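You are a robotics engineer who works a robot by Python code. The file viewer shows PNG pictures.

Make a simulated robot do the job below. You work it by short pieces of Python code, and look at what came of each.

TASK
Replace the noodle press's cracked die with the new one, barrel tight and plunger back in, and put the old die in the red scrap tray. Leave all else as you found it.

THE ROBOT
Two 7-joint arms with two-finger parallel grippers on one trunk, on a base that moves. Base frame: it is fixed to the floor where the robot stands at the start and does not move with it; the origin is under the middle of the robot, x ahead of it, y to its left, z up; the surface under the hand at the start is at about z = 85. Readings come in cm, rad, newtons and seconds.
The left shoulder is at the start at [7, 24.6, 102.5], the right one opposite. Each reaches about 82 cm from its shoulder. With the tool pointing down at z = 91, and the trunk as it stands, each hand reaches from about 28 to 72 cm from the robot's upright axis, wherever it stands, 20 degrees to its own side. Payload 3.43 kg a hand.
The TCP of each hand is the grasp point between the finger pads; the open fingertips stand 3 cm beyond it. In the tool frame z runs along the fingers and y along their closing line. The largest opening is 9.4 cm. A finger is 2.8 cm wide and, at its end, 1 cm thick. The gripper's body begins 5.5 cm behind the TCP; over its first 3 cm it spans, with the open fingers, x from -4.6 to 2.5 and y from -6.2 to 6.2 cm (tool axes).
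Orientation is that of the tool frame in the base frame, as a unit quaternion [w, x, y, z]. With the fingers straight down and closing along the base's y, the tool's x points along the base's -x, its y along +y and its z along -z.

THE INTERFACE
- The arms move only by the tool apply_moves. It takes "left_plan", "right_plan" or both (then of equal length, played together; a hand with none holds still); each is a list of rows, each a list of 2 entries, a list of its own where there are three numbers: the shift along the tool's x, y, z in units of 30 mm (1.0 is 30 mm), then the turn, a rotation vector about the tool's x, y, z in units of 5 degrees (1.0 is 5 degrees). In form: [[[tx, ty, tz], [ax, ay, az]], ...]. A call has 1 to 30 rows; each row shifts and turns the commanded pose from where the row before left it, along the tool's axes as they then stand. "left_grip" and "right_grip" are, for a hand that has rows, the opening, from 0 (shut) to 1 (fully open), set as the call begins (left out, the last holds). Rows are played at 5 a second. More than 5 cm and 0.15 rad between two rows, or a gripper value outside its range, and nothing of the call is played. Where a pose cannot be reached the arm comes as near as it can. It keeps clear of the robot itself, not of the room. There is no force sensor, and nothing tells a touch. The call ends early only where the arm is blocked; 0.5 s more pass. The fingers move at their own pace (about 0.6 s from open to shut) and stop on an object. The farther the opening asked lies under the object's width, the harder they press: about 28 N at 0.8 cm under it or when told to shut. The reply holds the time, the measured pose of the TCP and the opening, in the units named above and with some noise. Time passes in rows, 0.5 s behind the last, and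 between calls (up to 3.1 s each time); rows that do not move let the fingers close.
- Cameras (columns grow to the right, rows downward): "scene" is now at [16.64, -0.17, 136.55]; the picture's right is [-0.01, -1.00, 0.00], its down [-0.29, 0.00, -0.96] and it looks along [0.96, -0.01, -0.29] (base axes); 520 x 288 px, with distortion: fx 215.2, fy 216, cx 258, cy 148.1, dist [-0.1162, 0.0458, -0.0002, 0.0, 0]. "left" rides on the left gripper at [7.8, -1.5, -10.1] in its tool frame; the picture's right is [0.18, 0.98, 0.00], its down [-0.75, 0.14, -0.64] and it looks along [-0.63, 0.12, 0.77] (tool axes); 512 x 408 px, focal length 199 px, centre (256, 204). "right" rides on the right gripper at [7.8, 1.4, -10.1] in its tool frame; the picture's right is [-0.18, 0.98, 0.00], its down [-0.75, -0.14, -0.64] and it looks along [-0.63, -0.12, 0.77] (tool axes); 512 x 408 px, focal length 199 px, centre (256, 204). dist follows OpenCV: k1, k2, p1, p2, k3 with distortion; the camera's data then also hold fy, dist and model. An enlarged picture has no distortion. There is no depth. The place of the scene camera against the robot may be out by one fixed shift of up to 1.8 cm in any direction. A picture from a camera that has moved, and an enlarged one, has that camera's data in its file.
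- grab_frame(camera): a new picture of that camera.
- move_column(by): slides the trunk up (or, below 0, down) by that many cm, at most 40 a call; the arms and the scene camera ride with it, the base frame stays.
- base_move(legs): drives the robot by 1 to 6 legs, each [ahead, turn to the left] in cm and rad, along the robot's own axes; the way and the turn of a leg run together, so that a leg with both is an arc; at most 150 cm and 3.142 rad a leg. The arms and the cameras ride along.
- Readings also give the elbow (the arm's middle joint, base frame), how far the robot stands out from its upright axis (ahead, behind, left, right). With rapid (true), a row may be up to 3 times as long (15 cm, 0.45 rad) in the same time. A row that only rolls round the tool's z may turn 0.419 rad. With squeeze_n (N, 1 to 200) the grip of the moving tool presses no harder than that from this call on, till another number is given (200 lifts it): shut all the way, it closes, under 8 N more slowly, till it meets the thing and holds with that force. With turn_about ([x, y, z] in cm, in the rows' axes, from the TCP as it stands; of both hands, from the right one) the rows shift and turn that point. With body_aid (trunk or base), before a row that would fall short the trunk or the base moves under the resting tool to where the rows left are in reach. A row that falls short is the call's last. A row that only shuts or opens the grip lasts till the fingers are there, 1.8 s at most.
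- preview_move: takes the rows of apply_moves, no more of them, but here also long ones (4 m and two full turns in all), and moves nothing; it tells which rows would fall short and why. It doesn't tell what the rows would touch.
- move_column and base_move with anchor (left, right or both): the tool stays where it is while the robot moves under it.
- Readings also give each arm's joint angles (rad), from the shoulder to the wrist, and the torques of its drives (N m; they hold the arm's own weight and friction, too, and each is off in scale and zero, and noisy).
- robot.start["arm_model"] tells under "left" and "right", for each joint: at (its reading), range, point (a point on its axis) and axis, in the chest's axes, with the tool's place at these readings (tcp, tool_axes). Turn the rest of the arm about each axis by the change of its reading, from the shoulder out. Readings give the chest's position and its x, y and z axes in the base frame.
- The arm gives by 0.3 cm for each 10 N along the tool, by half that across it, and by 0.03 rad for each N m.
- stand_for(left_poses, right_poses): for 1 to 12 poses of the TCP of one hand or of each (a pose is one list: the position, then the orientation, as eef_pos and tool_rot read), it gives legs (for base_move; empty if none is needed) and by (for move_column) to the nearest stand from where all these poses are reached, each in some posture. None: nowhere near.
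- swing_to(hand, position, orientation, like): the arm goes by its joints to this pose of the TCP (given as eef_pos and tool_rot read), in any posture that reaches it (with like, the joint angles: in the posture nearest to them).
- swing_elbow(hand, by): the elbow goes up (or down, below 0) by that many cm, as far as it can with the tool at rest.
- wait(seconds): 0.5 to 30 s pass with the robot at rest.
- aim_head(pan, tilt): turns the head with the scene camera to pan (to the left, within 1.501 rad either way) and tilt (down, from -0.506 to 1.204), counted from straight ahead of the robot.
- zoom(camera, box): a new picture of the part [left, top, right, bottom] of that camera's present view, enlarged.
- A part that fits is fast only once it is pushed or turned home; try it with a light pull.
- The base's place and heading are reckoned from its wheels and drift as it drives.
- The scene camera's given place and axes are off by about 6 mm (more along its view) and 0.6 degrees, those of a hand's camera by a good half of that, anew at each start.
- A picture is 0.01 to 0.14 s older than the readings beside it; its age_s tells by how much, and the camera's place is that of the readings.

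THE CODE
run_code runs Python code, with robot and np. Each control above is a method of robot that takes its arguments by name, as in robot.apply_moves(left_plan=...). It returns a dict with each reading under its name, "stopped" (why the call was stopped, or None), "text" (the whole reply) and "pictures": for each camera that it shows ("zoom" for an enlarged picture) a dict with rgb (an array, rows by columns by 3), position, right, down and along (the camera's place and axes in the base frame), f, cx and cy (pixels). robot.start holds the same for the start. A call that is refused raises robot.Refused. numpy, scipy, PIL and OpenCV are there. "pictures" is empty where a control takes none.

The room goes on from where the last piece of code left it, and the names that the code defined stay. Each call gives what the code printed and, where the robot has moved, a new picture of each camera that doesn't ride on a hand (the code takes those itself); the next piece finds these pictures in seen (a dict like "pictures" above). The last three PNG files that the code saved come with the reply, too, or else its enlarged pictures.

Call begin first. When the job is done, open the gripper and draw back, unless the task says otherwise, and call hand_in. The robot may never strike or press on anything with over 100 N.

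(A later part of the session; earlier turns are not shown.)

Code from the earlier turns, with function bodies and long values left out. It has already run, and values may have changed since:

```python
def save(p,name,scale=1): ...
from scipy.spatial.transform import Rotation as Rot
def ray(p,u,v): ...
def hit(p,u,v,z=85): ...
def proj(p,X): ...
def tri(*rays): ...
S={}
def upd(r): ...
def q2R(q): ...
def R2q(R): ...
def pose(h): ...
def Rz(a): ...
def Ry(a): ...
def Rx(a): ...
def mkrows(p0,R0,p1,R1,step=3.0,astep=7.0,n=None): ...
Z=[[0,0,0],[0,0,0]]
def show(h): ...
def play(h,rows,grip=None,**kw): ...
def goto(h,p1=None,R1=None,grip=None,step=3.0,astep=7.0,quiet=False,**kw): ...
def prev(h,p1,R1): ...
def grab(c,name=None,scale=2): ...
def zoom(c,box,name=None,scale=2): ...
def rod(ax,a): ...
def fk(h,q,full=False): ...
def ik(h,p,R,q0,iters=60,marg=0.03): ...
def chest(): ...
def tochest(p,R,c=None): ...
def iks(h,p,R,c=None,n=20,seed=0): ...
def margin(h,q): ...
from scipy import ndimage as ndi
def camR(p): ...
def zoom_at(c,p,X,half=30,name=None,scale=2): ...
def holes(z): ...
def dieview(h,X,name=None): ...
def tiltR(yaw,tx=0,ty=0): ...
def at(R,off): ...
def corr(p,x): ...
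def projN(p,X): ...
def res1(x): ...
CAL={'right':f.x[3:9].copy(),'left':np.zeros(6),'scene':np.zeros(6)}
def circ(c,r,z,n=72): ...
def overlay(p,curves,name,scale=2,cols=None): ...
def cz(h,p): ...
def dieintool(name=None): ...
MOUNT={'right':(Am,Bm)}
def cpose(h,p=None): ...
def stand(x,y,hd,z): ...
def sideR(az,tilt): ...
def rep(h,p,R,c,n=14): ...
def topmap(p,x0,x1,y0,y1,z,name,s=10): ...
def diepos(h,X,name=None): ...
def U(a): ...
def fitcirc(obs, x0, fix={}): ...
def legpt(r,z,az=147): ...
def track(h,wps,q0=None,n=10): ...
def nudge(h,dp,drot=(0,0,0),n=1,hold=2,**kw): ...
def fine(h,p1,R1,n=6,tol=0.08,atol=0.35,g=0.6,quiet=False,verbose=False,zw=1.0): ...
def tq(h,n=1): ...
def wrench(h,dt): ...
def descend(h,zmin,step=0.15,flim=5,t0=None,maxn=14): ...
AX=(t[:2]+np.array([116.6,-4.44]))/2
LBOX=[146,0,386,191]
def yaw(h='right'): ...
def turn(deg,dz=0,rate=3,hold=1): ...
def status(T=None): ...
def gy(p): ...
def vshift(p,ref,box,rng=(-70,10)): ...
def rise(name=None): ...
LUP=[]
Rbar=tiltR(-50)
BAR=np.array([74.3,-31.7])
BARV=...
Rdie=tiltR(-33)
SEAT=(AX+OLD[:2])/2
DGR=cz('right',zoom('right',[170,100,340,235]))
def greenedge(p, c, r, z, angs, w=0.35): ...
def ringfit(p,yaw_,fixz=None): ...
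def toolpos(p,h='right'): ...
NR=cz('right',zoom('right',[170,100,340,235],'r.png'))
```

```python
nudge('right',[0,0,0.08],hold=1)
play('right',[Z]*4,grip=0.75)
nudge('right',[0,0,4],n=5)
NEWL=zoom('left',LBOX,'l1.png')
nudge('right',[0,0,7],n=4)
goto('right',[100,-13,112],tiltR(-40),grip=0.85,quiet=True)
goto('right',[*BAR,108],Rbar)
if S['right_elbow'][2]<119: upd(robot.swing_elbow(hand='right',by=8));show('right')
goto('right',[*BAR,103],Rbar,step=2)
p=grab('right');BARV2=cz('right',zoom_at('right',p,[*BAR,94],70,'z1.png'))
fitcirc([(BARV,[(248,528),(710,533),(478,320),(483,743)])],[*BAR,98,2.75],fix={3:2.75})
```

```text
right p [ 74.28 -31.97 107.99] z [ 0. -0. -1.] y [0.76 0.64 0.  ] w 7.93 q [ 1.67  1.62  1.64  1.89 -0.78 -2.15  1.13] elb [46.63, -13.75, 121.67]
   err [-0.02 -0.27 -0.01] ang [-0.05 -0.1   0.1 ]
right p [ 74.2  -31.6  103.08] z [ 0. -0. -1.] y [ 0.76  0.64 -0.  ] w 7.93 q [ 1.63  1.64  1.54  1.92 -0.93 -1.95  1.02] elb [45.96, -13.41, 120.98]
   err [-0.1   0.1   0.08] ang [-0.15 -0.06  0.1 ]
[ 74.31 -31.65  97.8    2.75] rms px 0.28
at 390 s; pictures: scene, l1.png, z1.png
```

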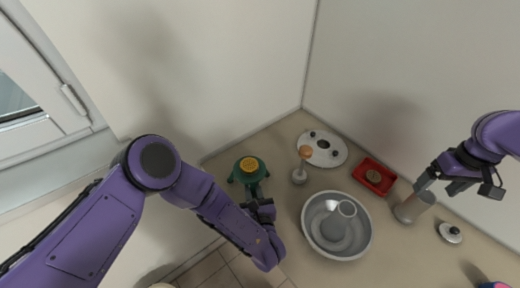

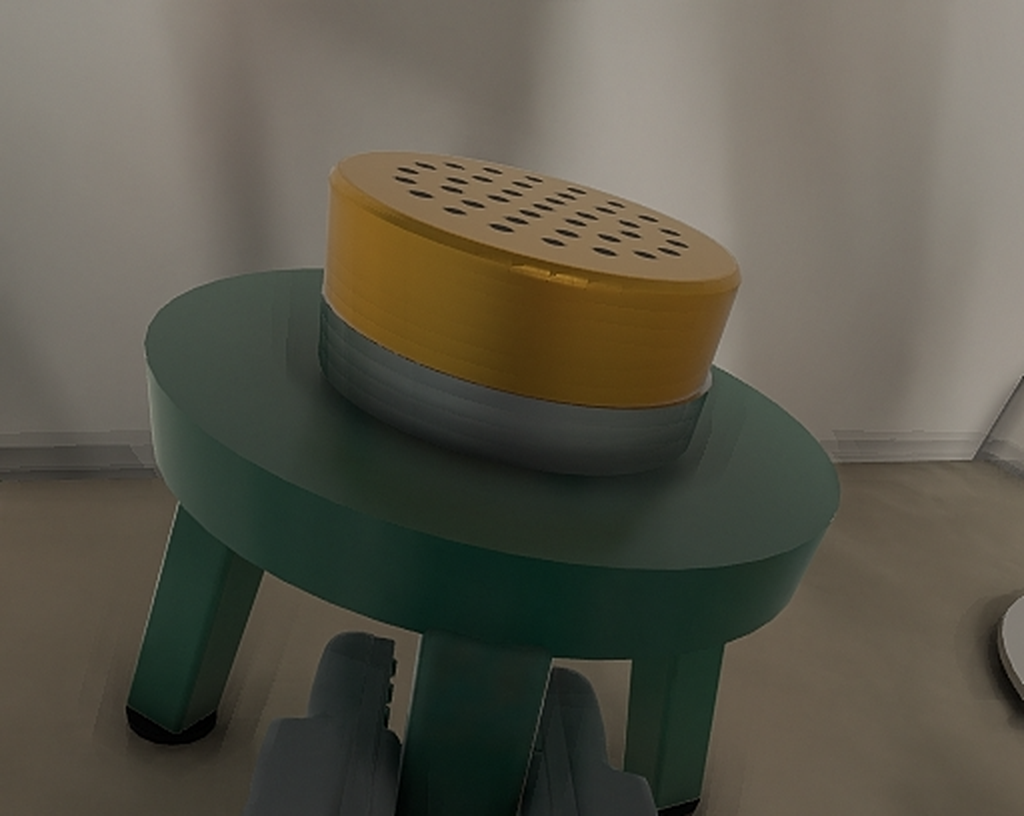

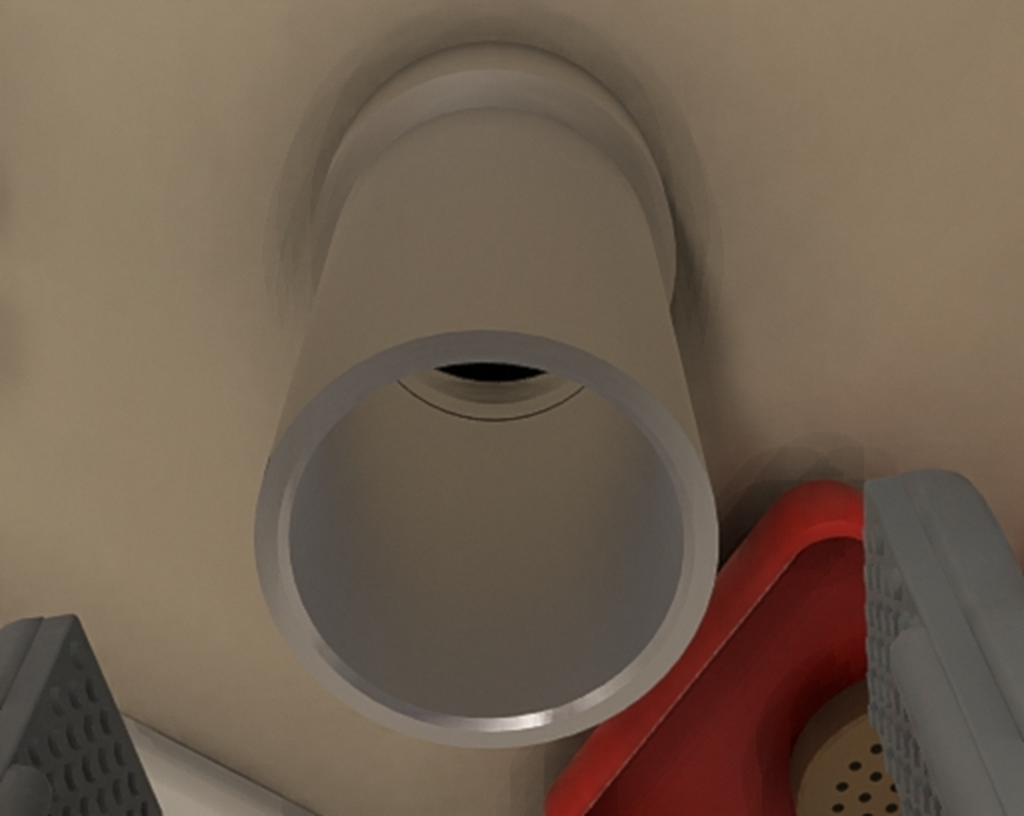

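```python
BAR=np.array([74.3,-31.64])
goto('right',[*BAR,97],Rbar,step=1.5,quiet=True)
fine('right',[*BAR,95.37],Rbar,g=0.5,tol=0.12,n=3)
play('right',[Z]*8,grip=0.0,squeeze_n=7)
play('right',[Z]*3,grip=0.0,squeeze_n=200);print(S['right_width'],cpose('right')[0])
nudge('right',[0,0,3],n=5)
BR1=cz('right',zoom('right',[156,90,356,250],'r.png'))
goto('right',[*BAR,113],Rbar,step=2.5)
goto('right',[97,-15,116],tiltR(0))
goto('right',[*AX,115],tiltR(50))
```

```text
right at [ 74.29 -31.59  95.35] err [-0.01  0.05 -0.02] ang [-0.15 -0.04  0.05] w 7.93 tq [10.66 -0.78  9.79 -2.14 -0.1   0.08 -0.56] it 3
5.51 [ 74.29 -31.69  95.43]
right p [ 74.41 -31.65 113.18] z [ 0. -0. -1.] y [0.76 0.65 0.  ] w 5.51 q [ 1.81  1.58  1.65  1.85 -0.59 -2.38  1.29] elb [47.21, -14.34, 121.98]
   err [ 0.11 -0.01  0.18] ang [-0.25 -0.26  0.2 ]
right p [ 97.02 -15.2  115.94] z [-0.  0. -1.] y [0.01 1.   0.  ] w 5.51 q [ 1.76  0.9   1.76  1.87 -0.48 -2.35  1.14] elb [65.35, -20.52, 125.13]
   err [ 0.02 -0.2  -0.06] ang [ 0.11  0.11 -0.46]
right p [116.59  -4.35 114.93] z [-0. -0. -1.] y [-0.77  0.64 -0.  ] w 5.51 q [ 1.63  0.13  1.89  1.23 -0.69 -2.44  0.41] elb [85.58, -12.15, 123.33]
   err [-0.01  0.05 -0.07] ang [-0.15  0.06  0.16]
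at 406 s; pictures: scene, r.png
```

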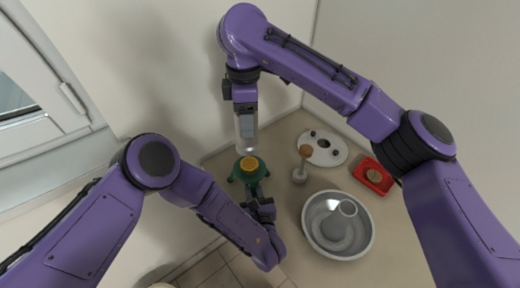

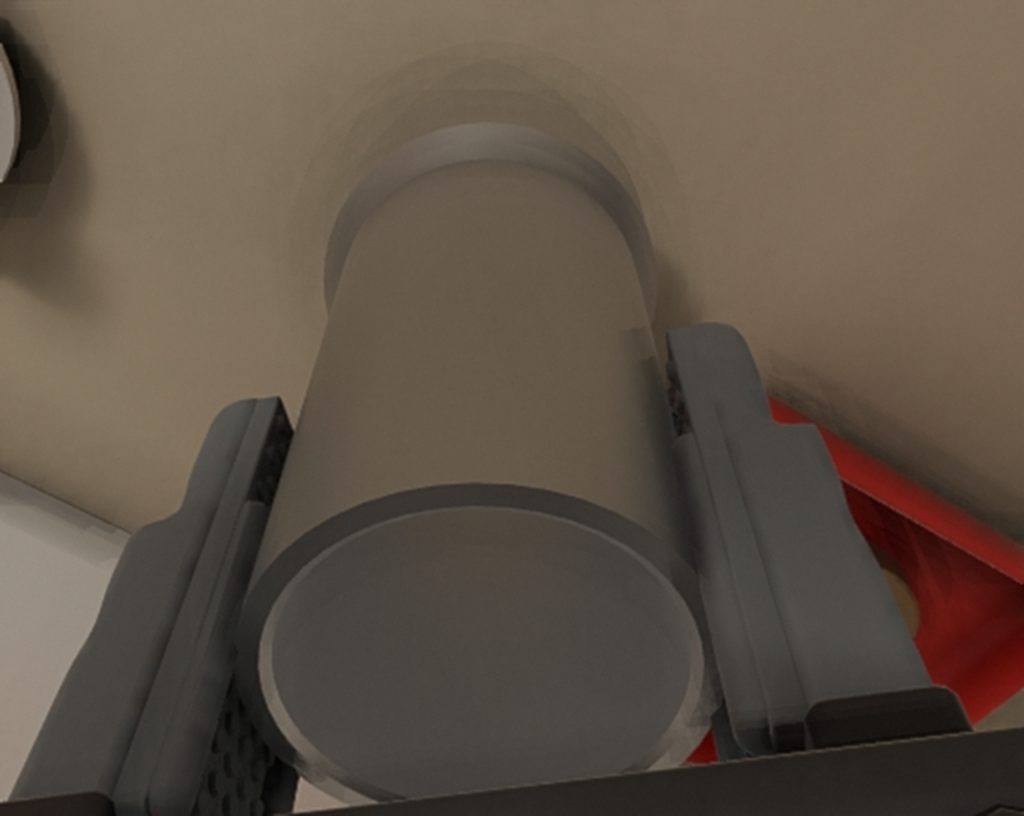

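```python
Rs=tiltR(50);BX=np.array([116.66,-4.55])
goto('right',[*BX,110],Rs,step=1.5,quiet=True)
fine('right',[*BX,108.55],Rs,g=0.5,tol=0.12,n=3)
A1=zoom('left',LBOX,'l1.png');save(LUP[2][1],'l0.png',2);print(LUP[2][0])
A2=cz('right',zoom('right',[196,70,316,166],'r.png'))
```

```text
right at [116.67  -4.55 108.48] err [ 0.01 -0.   -0.07] ang [ 0.02  0.17 -0.19] w 5.51 tq [27.77 -0.88 10.95 -1.23  0.    0.04 -0.54] it 3
[116.71  -4.67 108.52]
at 410 s; pictures: scene, l1.png, l0.png, r.png
```

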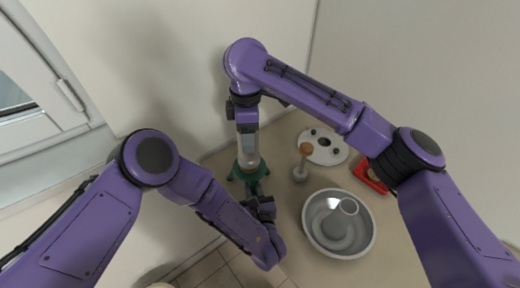

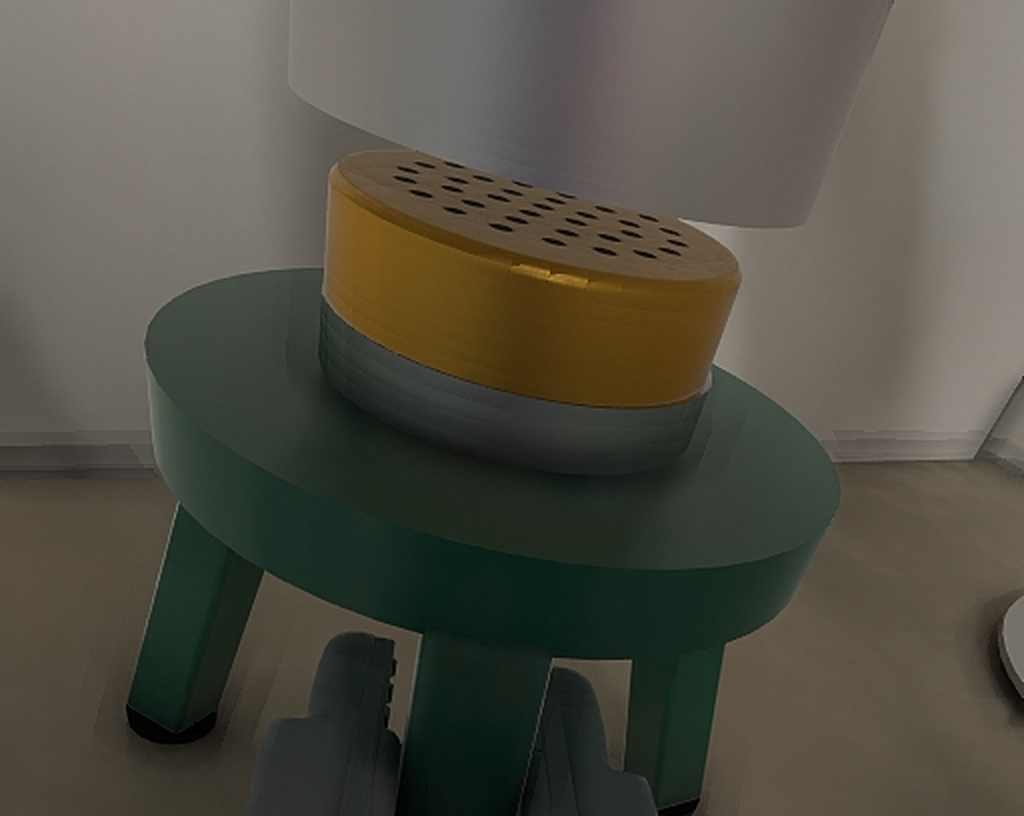

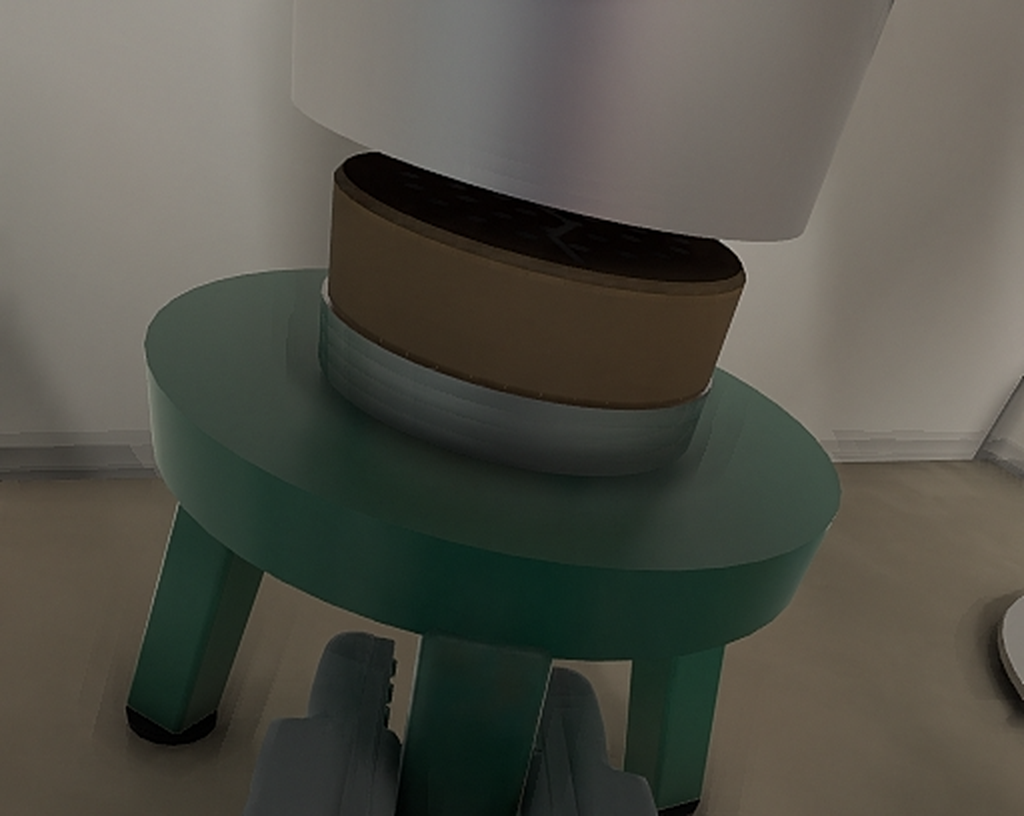

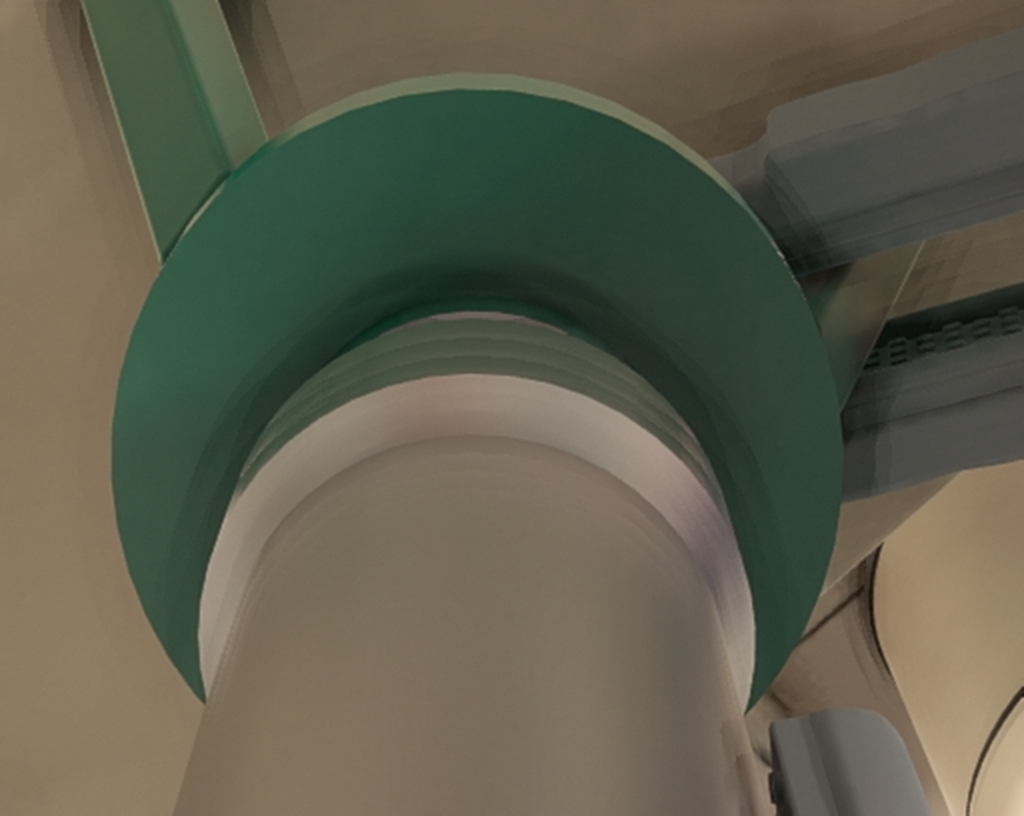

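```python
T0=tq('right',3);TL0=tq('left',3)
p,w=descend('right',106.0,0.18,4,t0=T0,maxn=18)
x=rise('l1.png');status()
```

```text
[116.56  -4.59 108.28] F [-1.23 -0.54  0.16] M [ 0.13  0.09 -0.01]
[116.5   -4.62 108.2 ] F [-0.32 -0.17  0.92] M [ 0.03  0.24 -0.04]
[116.71  -4.7  108.08] F [-2.25  0.1   0.64] M [-0.04 -0.02 -0.04]
[116.59  -4.58 107.8 ] F [-0.22 -0.34  0.78] M [ 0.07  0.27 -0.02]
[116.61  -4.54 107.78] F [-0.58 -0.72  0.54] M [ 0.13  0.2  -0.04]
[116.63  -4.57 107.58] F [-1.06 -0.62  0.93] M [ 0.15  0.09 -0.02]
[116.55  -4.46 107.31] F [-0.59 -0.55  0.87] M [ 0.1   0.23 -0.05]
[116.56  -4.61 107.05] F [ 0.02 -0.42  0.78] M [ 0.1   0.31 -0.02]
[116.64  -4.6  106.95] F [-2.45 -0.46  0.13] M [ 0.08 -0.03 -0.03]
[116.57  -4.6  106.81] F [-0.24 -0.44  0.71] M [ 0.08  0.28 -0.05]
[116.55  -4.53 106.64] F [ 0.26 -0.95  1.08] M [ 0.21  0.4  -0.02]
[116.53  -4.59 106.48] F [-0.62  1.04 -1.56] M [-0.08 -0.22  0.03]
[116.49  -4.55 106.32] F [-2.51  0.58  5.85] M [ 0.03  0.09 -0.09]
   barrel px (np.float64(37.75), 0.65) ring px (np.float64(1.25), 0.85) rise cm ~0.702
yaw 50.3 [116.49  -4.55 106.32] z [-0.08 -0.12] w 5.51 q7 0.316 t7 -0.09 R [-2.51  0.58  5.85  0.03  0.09 -0.09] | L [ 0.11 -1.08 -1.11  0.16  0.13 -0.18] 2.05
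at 418 s; pictures: scene, l1.png
```

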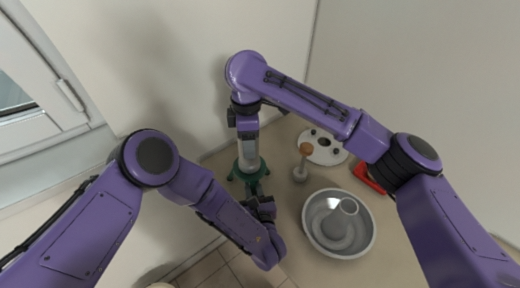

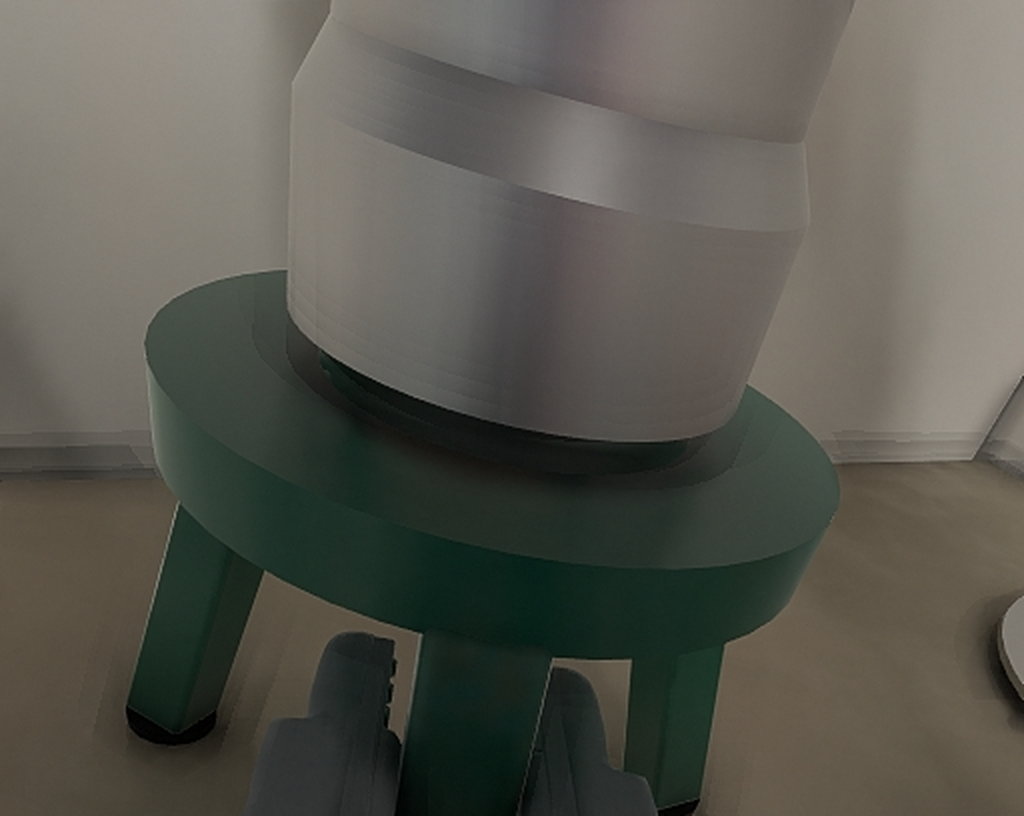

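```python
tin=0
for i in range(8):
    r=turn(-20,dz=-0.35*20/360,rate=4);tin+=20;print(tin,end=' ');status();x=rise('l.png')
    if r.get('stopped') or S['right_joint angles'][6]>2.5 or abs(S['right_joint torques'][6]-T0[6])>0.4: break
```

```text
20 yaw 30.2 [116.54  -4.5  106.34] z [-0.05 -0.16] w 5.51 q7 0.635 t7 0.03 R [-2.19  0.84  7.16  0.01 -0.17  0.03] | L [ 0.14 -1.79 -3.22 -0.06 -0.1   0.19] 2.05
   barrel px (np.float64(36.75), 0.68) ring px (np.float64(1.25), 0.84) rise cm ~0.683
40 yaw 10.2 [116.51  -4.57 106.4 ] z [-0.13 -0.12] w 5.51 q7 0.942 t7 0.04 R [-0.66  2.67  3.12 -0.31 -0.    0.04] | L [ 1.02 -2.74 -3.43  0.13  0.03 -0.18] 2.05
   barrel px (np.float64(35.75), 0.69) ring px (np.float64(1.25), 0.84) rise cm ~0.663
60 yaw -9.9 [116.48  -4.57 106.25] z [-0.07 -0.04] w 5.51 q7 1.251 t7 0.00 R [-2.97  3.28  2.53 -0.52 -0.26  0.  ] | L [ 1.56 -0.64 -1.17  0.01 -0.01 -0.17] 2.05
   barrel px (np.float64(34.5), 0.71) ring px (np.float64(1.25), 0.83) rise cm ~0.639
80 yaw -29.7 [116.54  -4.51 106.24] z [-0.04  0.04] w 5.51 q7 1.564 t7 0.07 R [-3.47  2.91  2.22 -0.28 -0.02  0.07] | L [-1.08  3.1  -0.98 -0.67 -0.62  0.44] 2.05
   barrel px (np.float64(33.5), 0.7) ring px (np.float64(1.25), 0.84) rise cm ~0.620
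100 yaw -49.8 [116.58  -4.49 106.24] z [0.04 0.  ] w 5.51 q7 1.883 t7 0.07 R [-3.47  3.44  2.02 -0.5  -0.38  0.07] | L [-0.16  2.28  0.57 -0.32 -0.19  0.12] 2.05
   barrel px (np.float64(32.5), 0.67) ring px (np.float64(1.25), 0.83) rise cm ~0.601
120 yaw -69.7 [116.56  -4.48 106.24] z [-0.05 -0.01] w 5.51 q7 2.197 t7 0.05 R [-4.39  3.8   1.58 -0.58 -0.49  0.05] | L [ 0.15  2.38  0.23 -0.54 -0.51  0.28] 2.05
   barrel px (np.float64(31.5), 0.63) ring px (np.float64(1.25), 0.84) rise cm ~0.582
140 yaw -90.0 [116.5   -4.49 106.31] z [-0.08 -0.  ] w 5.51 q7 2.517 t7 0.04 R [-5.26  5.    0.85 -0.81 -0.68  0.04] | L [ 0.22 -1.12 -1.25 -0.23 -0.29  0.42] 2.05
   barrel px (np.float64(30.5), 0.64) ring px (np.float64(1.25), 0.84) rise cm ~0.562
at 429 s; pictures: scene, l.png
```

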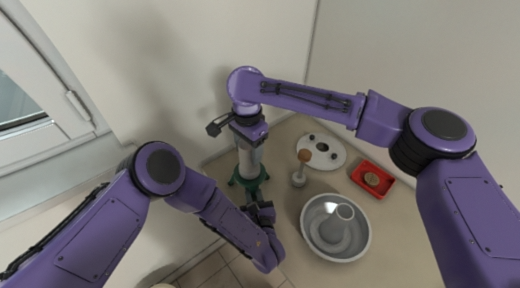

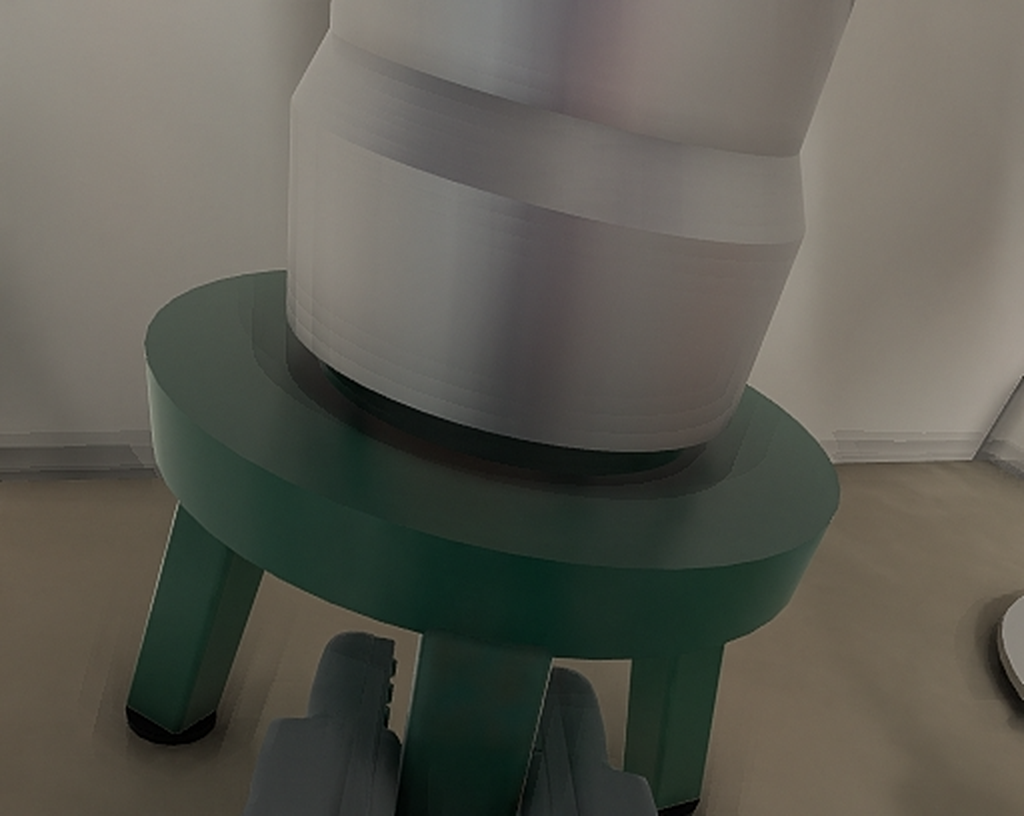

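```python
def regrip(deg):
    global T0,TL0
    play('right',[Z]*3,grip=0.85)
    if S['right_elbow'][2]<131: upd(robot.swing_elbow(hand='right',by=133-S['right_elbow'][2]))
    turn(deg,rate=12);print('elbow',S['right_elbow'],'q7',S['right_joint angles'][6],cpose('right')[0])
    T0=tq('right',3);TL0=tq('left',3)
    play('right',[Z]*7,grip=0.0,squeeze_n=7)
    play('right',[Z]*3,grip=0.0,squeeze_n=200);status()
print(S['right_elbow'])
regrip(220)
for i in range(7):
    r=turn(-33,dz=-0.35*33/360,rate=5.5);tin+=33;print(tin,end=' ');status();x=rise('l.png')
    if r.get('stopped') or S['right_joint angles'][6]>2.3 or abs(S['right_joint torques'][6]-T0[6])>0.4: break
```

```text
[84.09, -13.7, 126.44]
elbow [84.74, -13.19, 120.08] q7 -1.159 [116.63  -4.62 106.12]
yaw 130.1 [116.58  -4.51 106.19] z [-0.03  0.1 ] w 5.58 q7 -1.159 t7 0.08 R [-0.84  1.83  0.   -0.11 -0.12  0.08] | L [ 0.38 -1.7  -1.51 -0.17 -0.2   0.22] 2.05
173 yaw 97.4 [116.63  -4.54 106.24] z [0.08 0.08] w 5.57 q7 -0.637 t7 0.11 R [-0.95  2.68 -0.09 -0.43 -0.17  0.12] | L [ 0.06  1.07 -1.15 -0.35 -0.24  0.06] 2.05
   barrel px (np.float64(28.5), 0.68) ring px (np.float64(1.25), 0.84) rise cm ~0.524
206 yaw 64.0 [116.53  -4.59 106.15] z [0.18 0.13] w 5.57 q7 -0.106 t7 0.10 R [-1.51  3.77 -0.51 -0.59 -0.15  0.11] | L [ 0.49  0.24 -0.84 -0.31 -0.32  0.09] 2.05
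   barrel px (np.float64(26.75), 0.68) ring px (np.float64(1.25), 0.85) rise cm ~0.490
239 yaw 31.1 [116.53  -4.65 106.06] z [0.05 0.11] w 5.57 q7 0.419 t7 0.11 R [-2.96  4.43 -0.48 -0.79 -0.39  0.11] | L [ 1.6  -1.62 -1.62  0.11  0.22 -0.42] 2.05
   barrel px (np.float64(25.25), 0.69) ring px (np.float64(1.25), 0.85) rise cm ~0.462
272 yaw -2.0 [116.6   -4.51 106.07] z [ 0.1  -0.04] w 5.57 q7 0.944 t7 0.10 R [-4.54  6.07  3.92 -0.99 -0.68  0.11] | L [ 1.1  -3.35 -3.21 -0.05 -0.15  0.06] 2.05
   barrel px (np.float64(23.5), 0.71) ring px (np.float64(1.25), 0.87) rise cm ~0.428
305 yaw -34.9 [116.47  -4.53 105.94] z [ 0.08 -0.16] w 5.57 q7 1.466 t7 0.12 R [-4.07  7.73  4.24 -1.22 -0.63  0.13] | L [ 0.01  0.41 -1.12 -0.23 -0.17  0.04] 2.05
   barrel px (np.float64(21.75), 0.76) ring px (np.float64(1.25), 0.88) rise cm ~0.394
338 yaw -68.0 [116.43  -4.53 106.1 ] z [-0.1 -0.2] w 5.57 q7 1.981 t7 0.08 R [-5.28  9.97  3.38 -1.67 -0.95  0.09] | L [ 2.24 -1.21 -2.1   0.01  0.07 -0.37] 2.05
   barrel px (np.float64(19.75), 0.75) ring px (np.float64(1.25), 0.9) rise cm ~0.356
371 yaw -100.8 [116.58  -4.43 105.92] z [-0.02 -0.04] w 5.57 q7 2.471 t7 0.11 R [-7.12 12.01  6.78 -2.05 -1.12  0.13] | L [-0.16 -0.31 -1.24 -0.29 -0.17  0.18] 2.05
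   barrel px (np.float64(18.25), 0.77) ring px (np.float64(1.25), 0.91) rise cm ~0.327
at 452 s; pictures: scene, l.png
```

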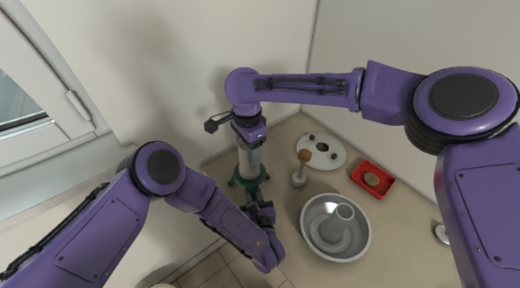

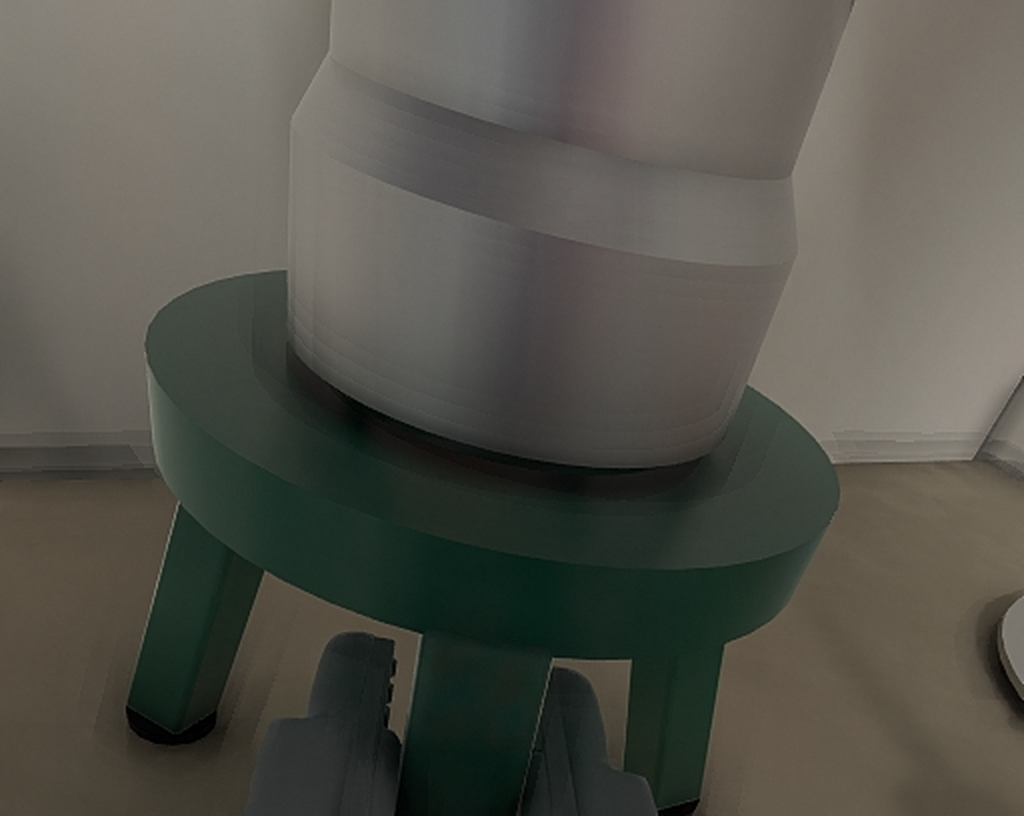

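```python
regrip(220)
for i in range(7):
    r=turn(-32,dz=-0.35*32/360,rate=5.5);tin+=32;print(tin,end=' ');status();x=rise('l.png')
    if r.get('stopped') or S['right_joint angles'][6]>2.3 or abs(S['right_joint torques'][6]-T0[6])>0.3: break
regrip(190)
while tin<670:
    r=turn(-20,dz=-0.35*20/360,rate=4);tin+=20;print(tin,end=' ');status();x=rise('l.png')
    if r.get('stopped') or abs(S['right_joint torques'][6]-T0[6])>0.25: break
```

```text
elbow [84.57, -13.53, 120.62] q7 -0.993 [116.7   -4.57 105.87]
yaw 119.0 [116.73  -4.55 105.88] z [-0.01  0.19] w 5.62 q7 -0.995 t7 -0.01 R [-0.44  0.53 -1.19  0.01 -0.29 -0.01] | L [-0.01 -1.48 -0.5  -0.05 -0.16  0.21] 2.05
403 yaw 87.2 [116.56  -4.58 105.79] z [0.09 0.21] w 5.62 q7 -0.489 t7 0.04 R [-0.64  1.28  4.04 -0.12 -0.04  0.04] | L [-0.85 -3.17 -2.47 -0.25 -0.55  0.68] 2.05
   barrel px (np.float64(16.5), 0.87) ring px (np.float64(1.25), 0.93) rise cm ~0.293
435 yaw 55.3 [116.57  -4.59 105.74] z [0.23 0.09] w 5.62 q7 0.019 t7 0.02 R [-1.23  2.    4.29 -0.31 -0.24  0.02] | L [ 1.12 -2.81 -3.79 -0.08 -0.28 -0.04] 2.05
   barrel px (np.float64(14.75), 0.84) ring px (np.float64(1.25), 0.93) rise cm ~0.260
467 yaw 23.3 [116.56  -4.56 105.64] z [ 0.22 -0.02] w 5.62 q7 0.525 t7 0.02 R [-4.14  4.24  3.25 -0.75 -0.85  0.02] | L [ 0.32 -2.98 -2.77  0.05  0.07 -0.13] 2.05
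   barrel px (np.float64(13.25), 0.88) ring px (np.float64(1.25), 0.94) rise cm ~0.231
499 yaw -8.9 [116.43  -4.44 105.74] z [ 0.11 -0.12] w 5.62 q7 1.021 t7 0.03 R [-5.1   6.1   5.99 -1.01 -0.98  0.04] | L [ 1.27 -4.62 -3.44  0.15 -0.14  0.04] 2.05
   barrel px (np.float64(11.5), 0.91) ring px (np.float64(1.25), 0.93) rise cm ~0.197
531 yaw -40.7 [116.47  -4.42 105.89] z [ 0.02 -0.12] w 5.62 q7 1.52 t7 0.04 R [-5.1   7.42  7.1  -1.21 -0.77  0.05] | L [ 1.24 -4.43 -4.06  0.21 -0.01 -0.3 ] 2.05
   barrel px (np.float64(10.0), 0.94) ring px (np.float64(1.0), 0.91) rise cm ~0.173
563 yaw -72.7 [116.57  -4.45 105.72] z [ 0.01 -0.1 ] w 5.62 q7 2.018 t7 0.05 R [-7.3   9.45  6.89 -1.65 -1.33  0.06] | L [ 1.03 -2.99 -1.19  0.27  0.14 -0.11] 2.05
   barrel px (np.float64(8.25), 0.95) ring px (np.float64(1.0), 0.89) rise cm ~0.139
595 yaw -104.9 [116.55  -4.32 105.59] z [-0.07 -0.03] w 5.62 q7 2.491 t7 0.05 R [-7.7  11.27  7.45 -1.88 -1.14  0.07] | L [ 2.07 -3.97 -4.26  0.12  0.01 -0.4 ] 2.05
   barrel px (np.float64(6.75), 0.93) ring px (np.float64(1.25), 0.87) rise cm ~0.106
elbow [84.42, -13.98, 122.51] q7 -0.471 [116.62  -4.59 105.41]
yaw 85.5 [116.63  -4.56 105.41] z [-0.03  0.21] w 5.51 q7 -0.473 t7 0.04 R [1.21 1.23 0.5  0.1  0.36 0.04] | L [ 0.22 -0.62  0.17 -0.32 -0.16  0.26] 2.05
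615 yaw 65.7 [116.5   -4.53 105.36] z [0.07 0.28] w 5.51 q7 -0.159 t7 0.04 R [ 0.88  1.89  0.51 -0.2   0.13  0.05] | L [ 2.39 -0.49 -0.42 -0.05  0.03 -0.27] 2.05
   barrel px (np.float64(5.75), 0.95) ring px (np.float64(1.25), 0.89) rise cm ~0.087
635 yaw 45.3 [116.53  -4.51 105.35] z [0.16 0.19] w 5.51 q7 0.164 t7 0.06 R [-0.22  2.32  0.94 -0.32 -0.08  0.06] | L [ 2.36 -1.38 -1.42  0.21  0.4  -0.76] 2.05
   barrel px (np.float64(4.75), 0.94) ring px (np.float64(1.25), 0.91) rise cm ~0.067
655 yaw 25.2 [116.63  -4.5  105.34] z [0.2  0.06] w 5.51 q7 0.482 t7 0.06 R [-1.51  3.64 -4.03 -0.5  -0.33  0.06] | L [ 0.44  0.53  0.68 -0.13 -0.03  0.06] 2.05
   barrel px (np.float64(3.75), 0.95) ring px (np.float64(1.25), 0.93) rise cm ~0.048
675 yaw 5.4 [116.58  -4.44 105.25] z [0.16 0.05] w 5.51 q7 0.796 t7 0.07 R [-1.11  4.   -3.82 -0.54  0.01  0.07] | L [ 2.09 -2.62 -1.79  0.15  0.2  -0.43] 2.05
   barrel px (np.float64(2.75), 0.95) ring px (np.float64(1.25), 0.95) rise cm ~0.029
at 489 s; pictures: scene, l.png
```

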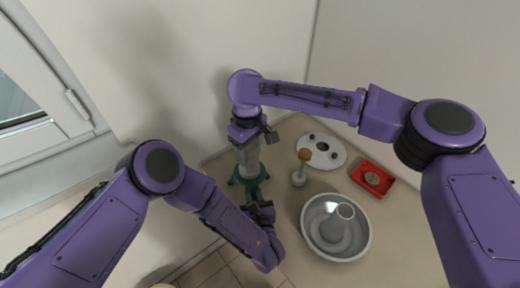

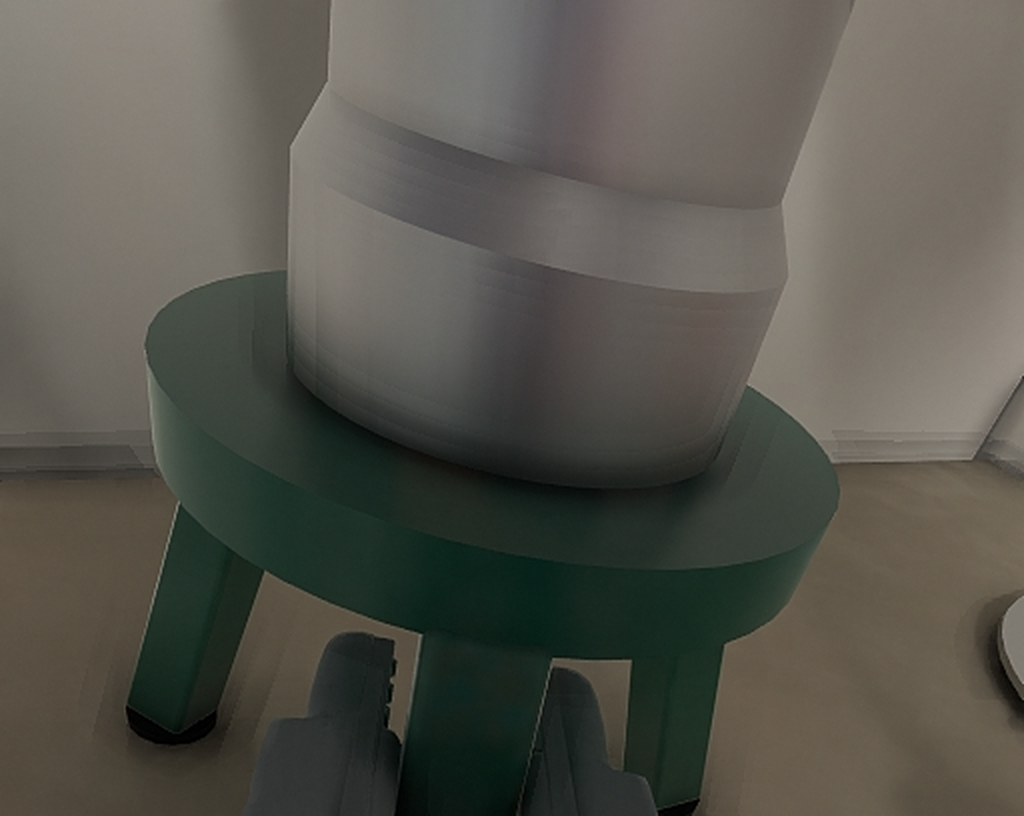

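```python
for i in range(22):
    r=turn(-3,dz=-0.35*3/360,rate=3);tin+=3
    t7=tq('right',2)[6]-T0[6];print(tin,'yaw %.1f t7 %.2f'%(yaw(),t7),'L',wrench('left',tq('left')-TL0),S['left_width'],S['right_width'])
    if r.get('stopped') or t7>0.6: break
rise('l.png')
```

```text
678 yaw 2.4 t7 0.09 L [ 1.51 -0.28 -0.5   0.    0.11 -0.46] 2.05 5.51
681 yaw -0.7 t7 0.03 L [ 2.27 -1.45 -0.89  0.17  0.27 -0.59] 2.05 5.51
684 yaw -3.3 t7 0.05 L [ 2.69 -3.84 -2.03  0.34  0.25 -0.4 ] 2.05 5.51
687 yaw -6.4 t7 0.02 L [ 2.56 -3.49 -2.39  0.3   0.23 -0.42] 2.05 5.51
690 yaw -9.5 t7 0.01 L [ 2.15 -3.07 -0.57  0.37  0.37 -0.4 ] 2.05 5.51
693 yaw -12.5 t7 0.05 L [ 1.85 -3.29 -1.06  0.34  0.32 -0.25] 2.05 5.51
696 yaw -15.3 t7 0.02 L [ 2.81 -3.45 -2.08  0.36  0.31 -0.5 ] 2.05 5.51
699 yaw -18.3 t7 0.08 L [ 1.36 -1.14  0.24  0.13  0.28 -0.32] 2.05 5.51
702 yaw -21.5 t7 0.05 L [ 2.48 -2.33 -1.29  0.08  0.16 -0.36] 2.05 5.51
705 yaw -24.8 t7 0.07 L [ 1.84 -1.83 -0.24  0.09  0.23 -0.22] 2.05 5.51
708 yaw -27.2 t7 0.03 L [ 1.11 -2.2  -0.86 -0.08 -0.09  0.19] 2.05 5.51
711 yaw -30.6 t7 0.05 L [ 2.47 -1.54 -0.74  0.18  0.3  -0.5 ] 2.05 5.51
714 yaw -33.5 t7 0.05 L [ 0.38 -0.05  0.02 -0.17 -0.13 -0.01] 2.05 5.51
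717 yaw -36.7 t7 0.03 L [ 2.29 -1.79 -0.75  0.17  0.22 -0.38] 2.05 5.51
720 yaw -39.4 t7 0.06 L [ 2.23 -2.97 -1.26  0.33  0.3  -0.41] 2.05 5.51
723 yaw -42.3 t7 0.06 L [ 2.56 -2.98 -1.77  0.31  0.25 -0.49] 2.05 5.51
726 yaw -45.5 t7 0.06 L [ 1.21 -0.51  0.17  0.1   0.15 -0.36] 2.05 5.51
729 yaw -48.7 t7 0.05 L [ 1.65 -3.01 -0.95  0.18  0.22 -0.18] 2.05 5.51
732 yaw -51.4 t7 0.03 L [ 1.84 -2.79 -1.48  0.36  0.36 -0.42] 2.05 5.51
735 yaw -54.8 t7 0.04 L [ 1.77 -2.11  0.08  0.42  0.52 -0.56] 2.05 5.51
738 yaw -57.5 t7 0.07 L [ 2.28 -0.53 -0.    0.14  0.24 -0.36] 2.05 5.51
741 yaw -60.6 t7 0.08 L [ 2.21 -3.26 -1.35  0.18  0.2  -0.27] 2.05 5.51
   barrel px (np.float64(-0.5), 0.95) ring px (np.float64(1.0), 0.98) rise cm ~-0.029
at 504 s; pictures: scene, l.png
```

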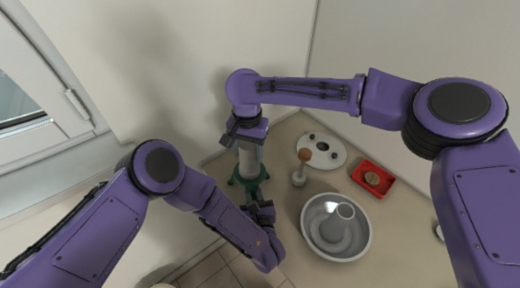

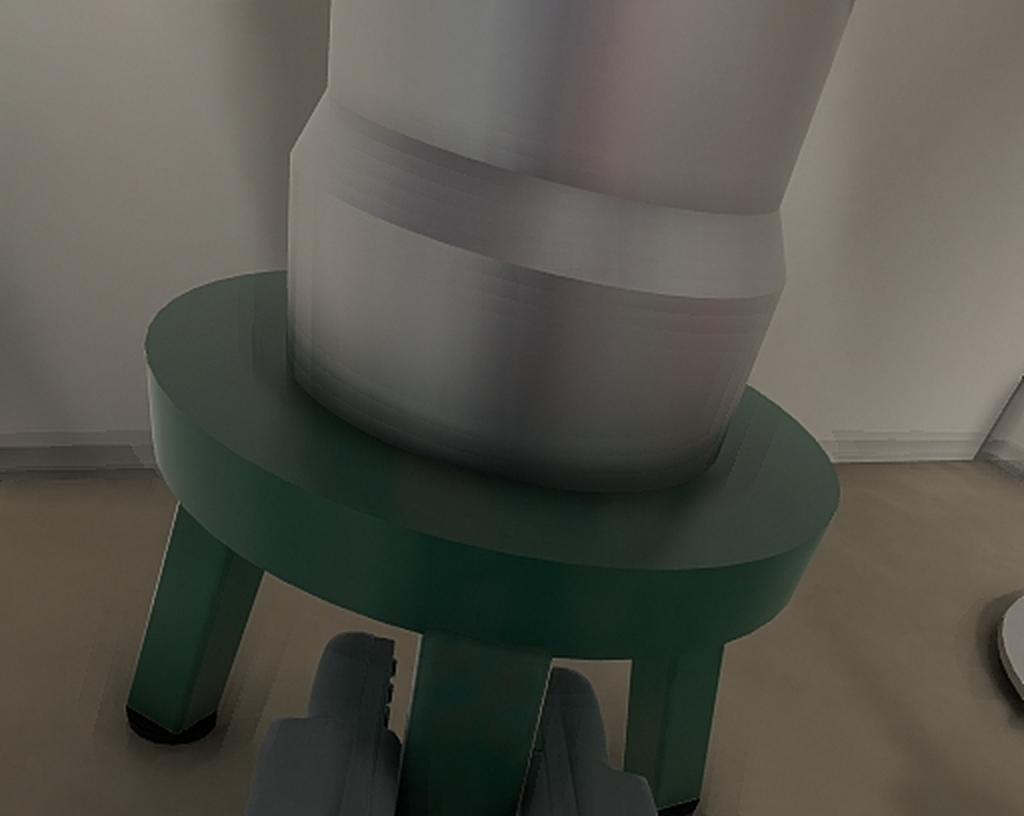

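```python
for i in range(16):
    r=turn(-3,dz=-0.35*3/360,rate=3);tin+=3
    t7=tq('right',2)[6]-T0[6];print(tin,'yaw %.1f t7 %.2f'%(yaw(),t7),'q7',S['right_joint angles'][6],'L',wrench('left',tq('left')-TL0),S['left_width'],S['right_width'])
    if i%4==3: rise()
    if r.get('stopped') or t7>0.6 or S['right_joint angles'][6]>2.75: break
rise('l.png')
```

```text
744 yaw -63.4 t7 0.08 q7 1.866 L [ 2.12 -2.93 -1.79  0.24  0.24 -0.41] 2.05 5.51
747 yaw -66.4 t7 0.10 q7 1.909 L [ 2.8  -3.28 -1.91  0.27  0.24 -0.4 ] 2.05 5.51
750 yaw -69.6 t7 0.07 q7 1.957 L [ 1.67 -1.74  0.07  0.14  0.15 -0.15] 2.05 5.51
753 yaw -72.6 t7 0.06 q7 2.0 L [ 1.04 -2.54 -1.29  0.07  0.08 -0.06] 2.05 5.51
   barrel px (np.float64(-1.0), 0.9) ring px (np.float64(1.0), 0.97) rise cm ~-0.038
756 yaw -75.6 t7 0.04 q7 2.056 L [ 2.55 -1.8  -1.16  0.25  0.4  -0.59] 2.05 5.51
759 yaw -77.2 t7 0.58 q7 2.079 L [ 1.58 -1.02  0.54  0.06  0.07  0.17] 2.05 5.55
762 yaw -80.1 t7 0.66 q7 2.121 L [ 2.96 -0.41 -0.36  0.12  0.24 -0.58] 2.05 5.58
   barrel px (np.float64(-1.25), 0.96) ring px (np.float64(1.25), 0.98) rise cm ~-0.048
at 509 s; pictures: scene, l.png
```

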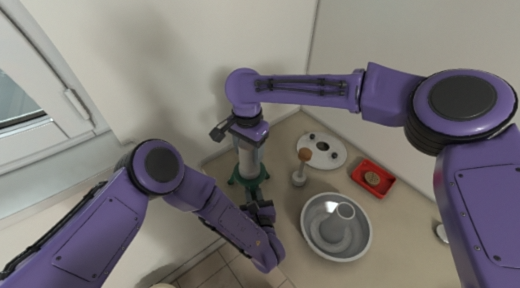

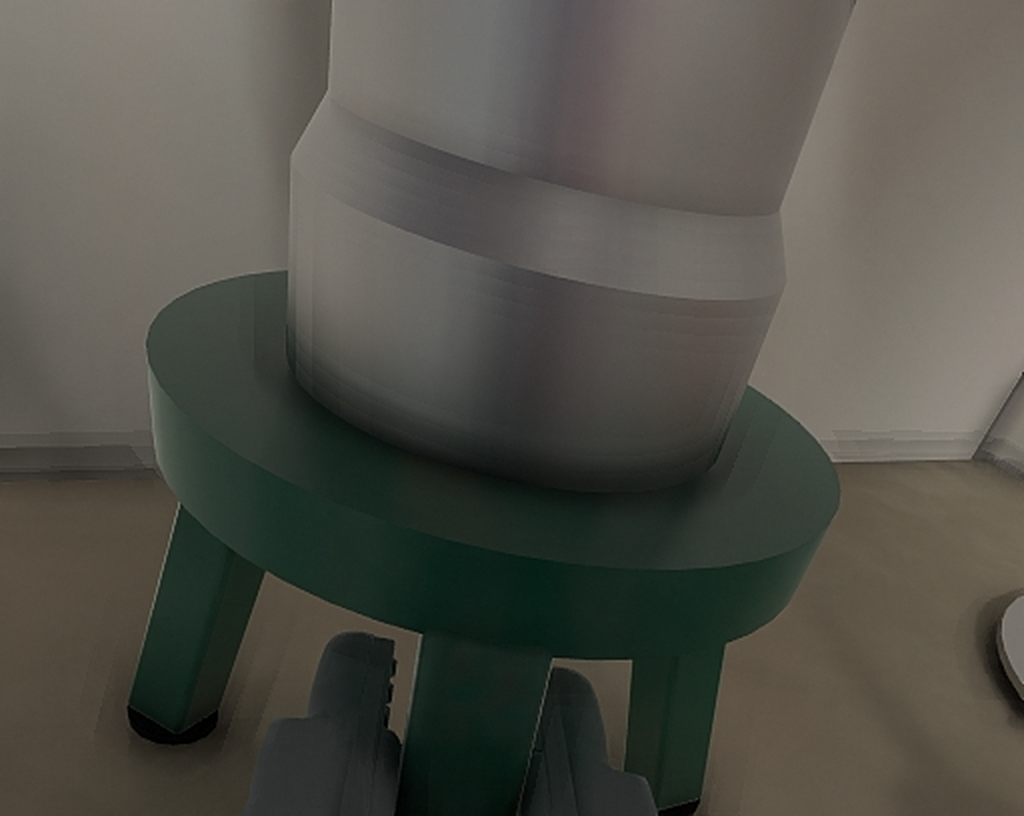

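```python
for i in range(2):
    r=turn(-3,rate=3);tin+=3
    t7=tq('right',2)[6]-T0[6];print(tin,'yaw %.1f t7 %.2f'%(yaw(),t7),'L',wrench('left',tq('left')-TL0),S['left_width'],S['right_width']);rise()
    if t7>1.0: break
turn(1.0);print('relaxed t7',tq('right',2)[6]-T0[6])
T1=tq('right',3)
nudge('right',[0,0,0.2]);print(wrench('right',tq('right')-T1));rise()
nudge('right',[0,0,-0.2]);print(wrench('right',tq('right')-T1),'t7',tq('right',2)[6]-T0[6])
play('right',[Z]*4,grip=0.85)
nudge('right',[0,0,8.5],n=6)
rise('l.png')
p=grab('right');B2=cz('right',zoom_at('right',p,[*AX,104],65,'z0.png'))
```

```text
765 yaw -82.3 t7 0.82 L [ 2.52  0.47  0.35  0.07  0.12 -0.27] 2.05 5.59
   barrel px (np.float64(-1.25), 0.95) ring px (np.float64(1.25), 0.98) rise cm ~-0.048
768 yaw -84.5 t7 1.12 L [ 4.46  3.45 -0.53  0.23  0.01 -0.61] 2.08 5.58
   barrel px (np.float64(-1.5), 0.93) ring px (np.float64(1.25), 0.87) rise cm ~-0.053
relaxed t7 0.7799999999999999
[ 1.08 -0.46 -5.32  0.01  0.11 -0.07]
   barrel px (np.float64(-1.5), 0.93) ring px (np.float64(1.25), 0.85) rise cm ~-0.053
[-1.9  -0.89 -1.   -0.02 -0.39  0.02] t7 0.7999999999999999
   barrel px (np.float64(-1.25), 0.95) ring px (np.float64(1.25), 0.82) rise cm ~-0.048
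at 516 s; pictures: scene, l.png, z0.png
```

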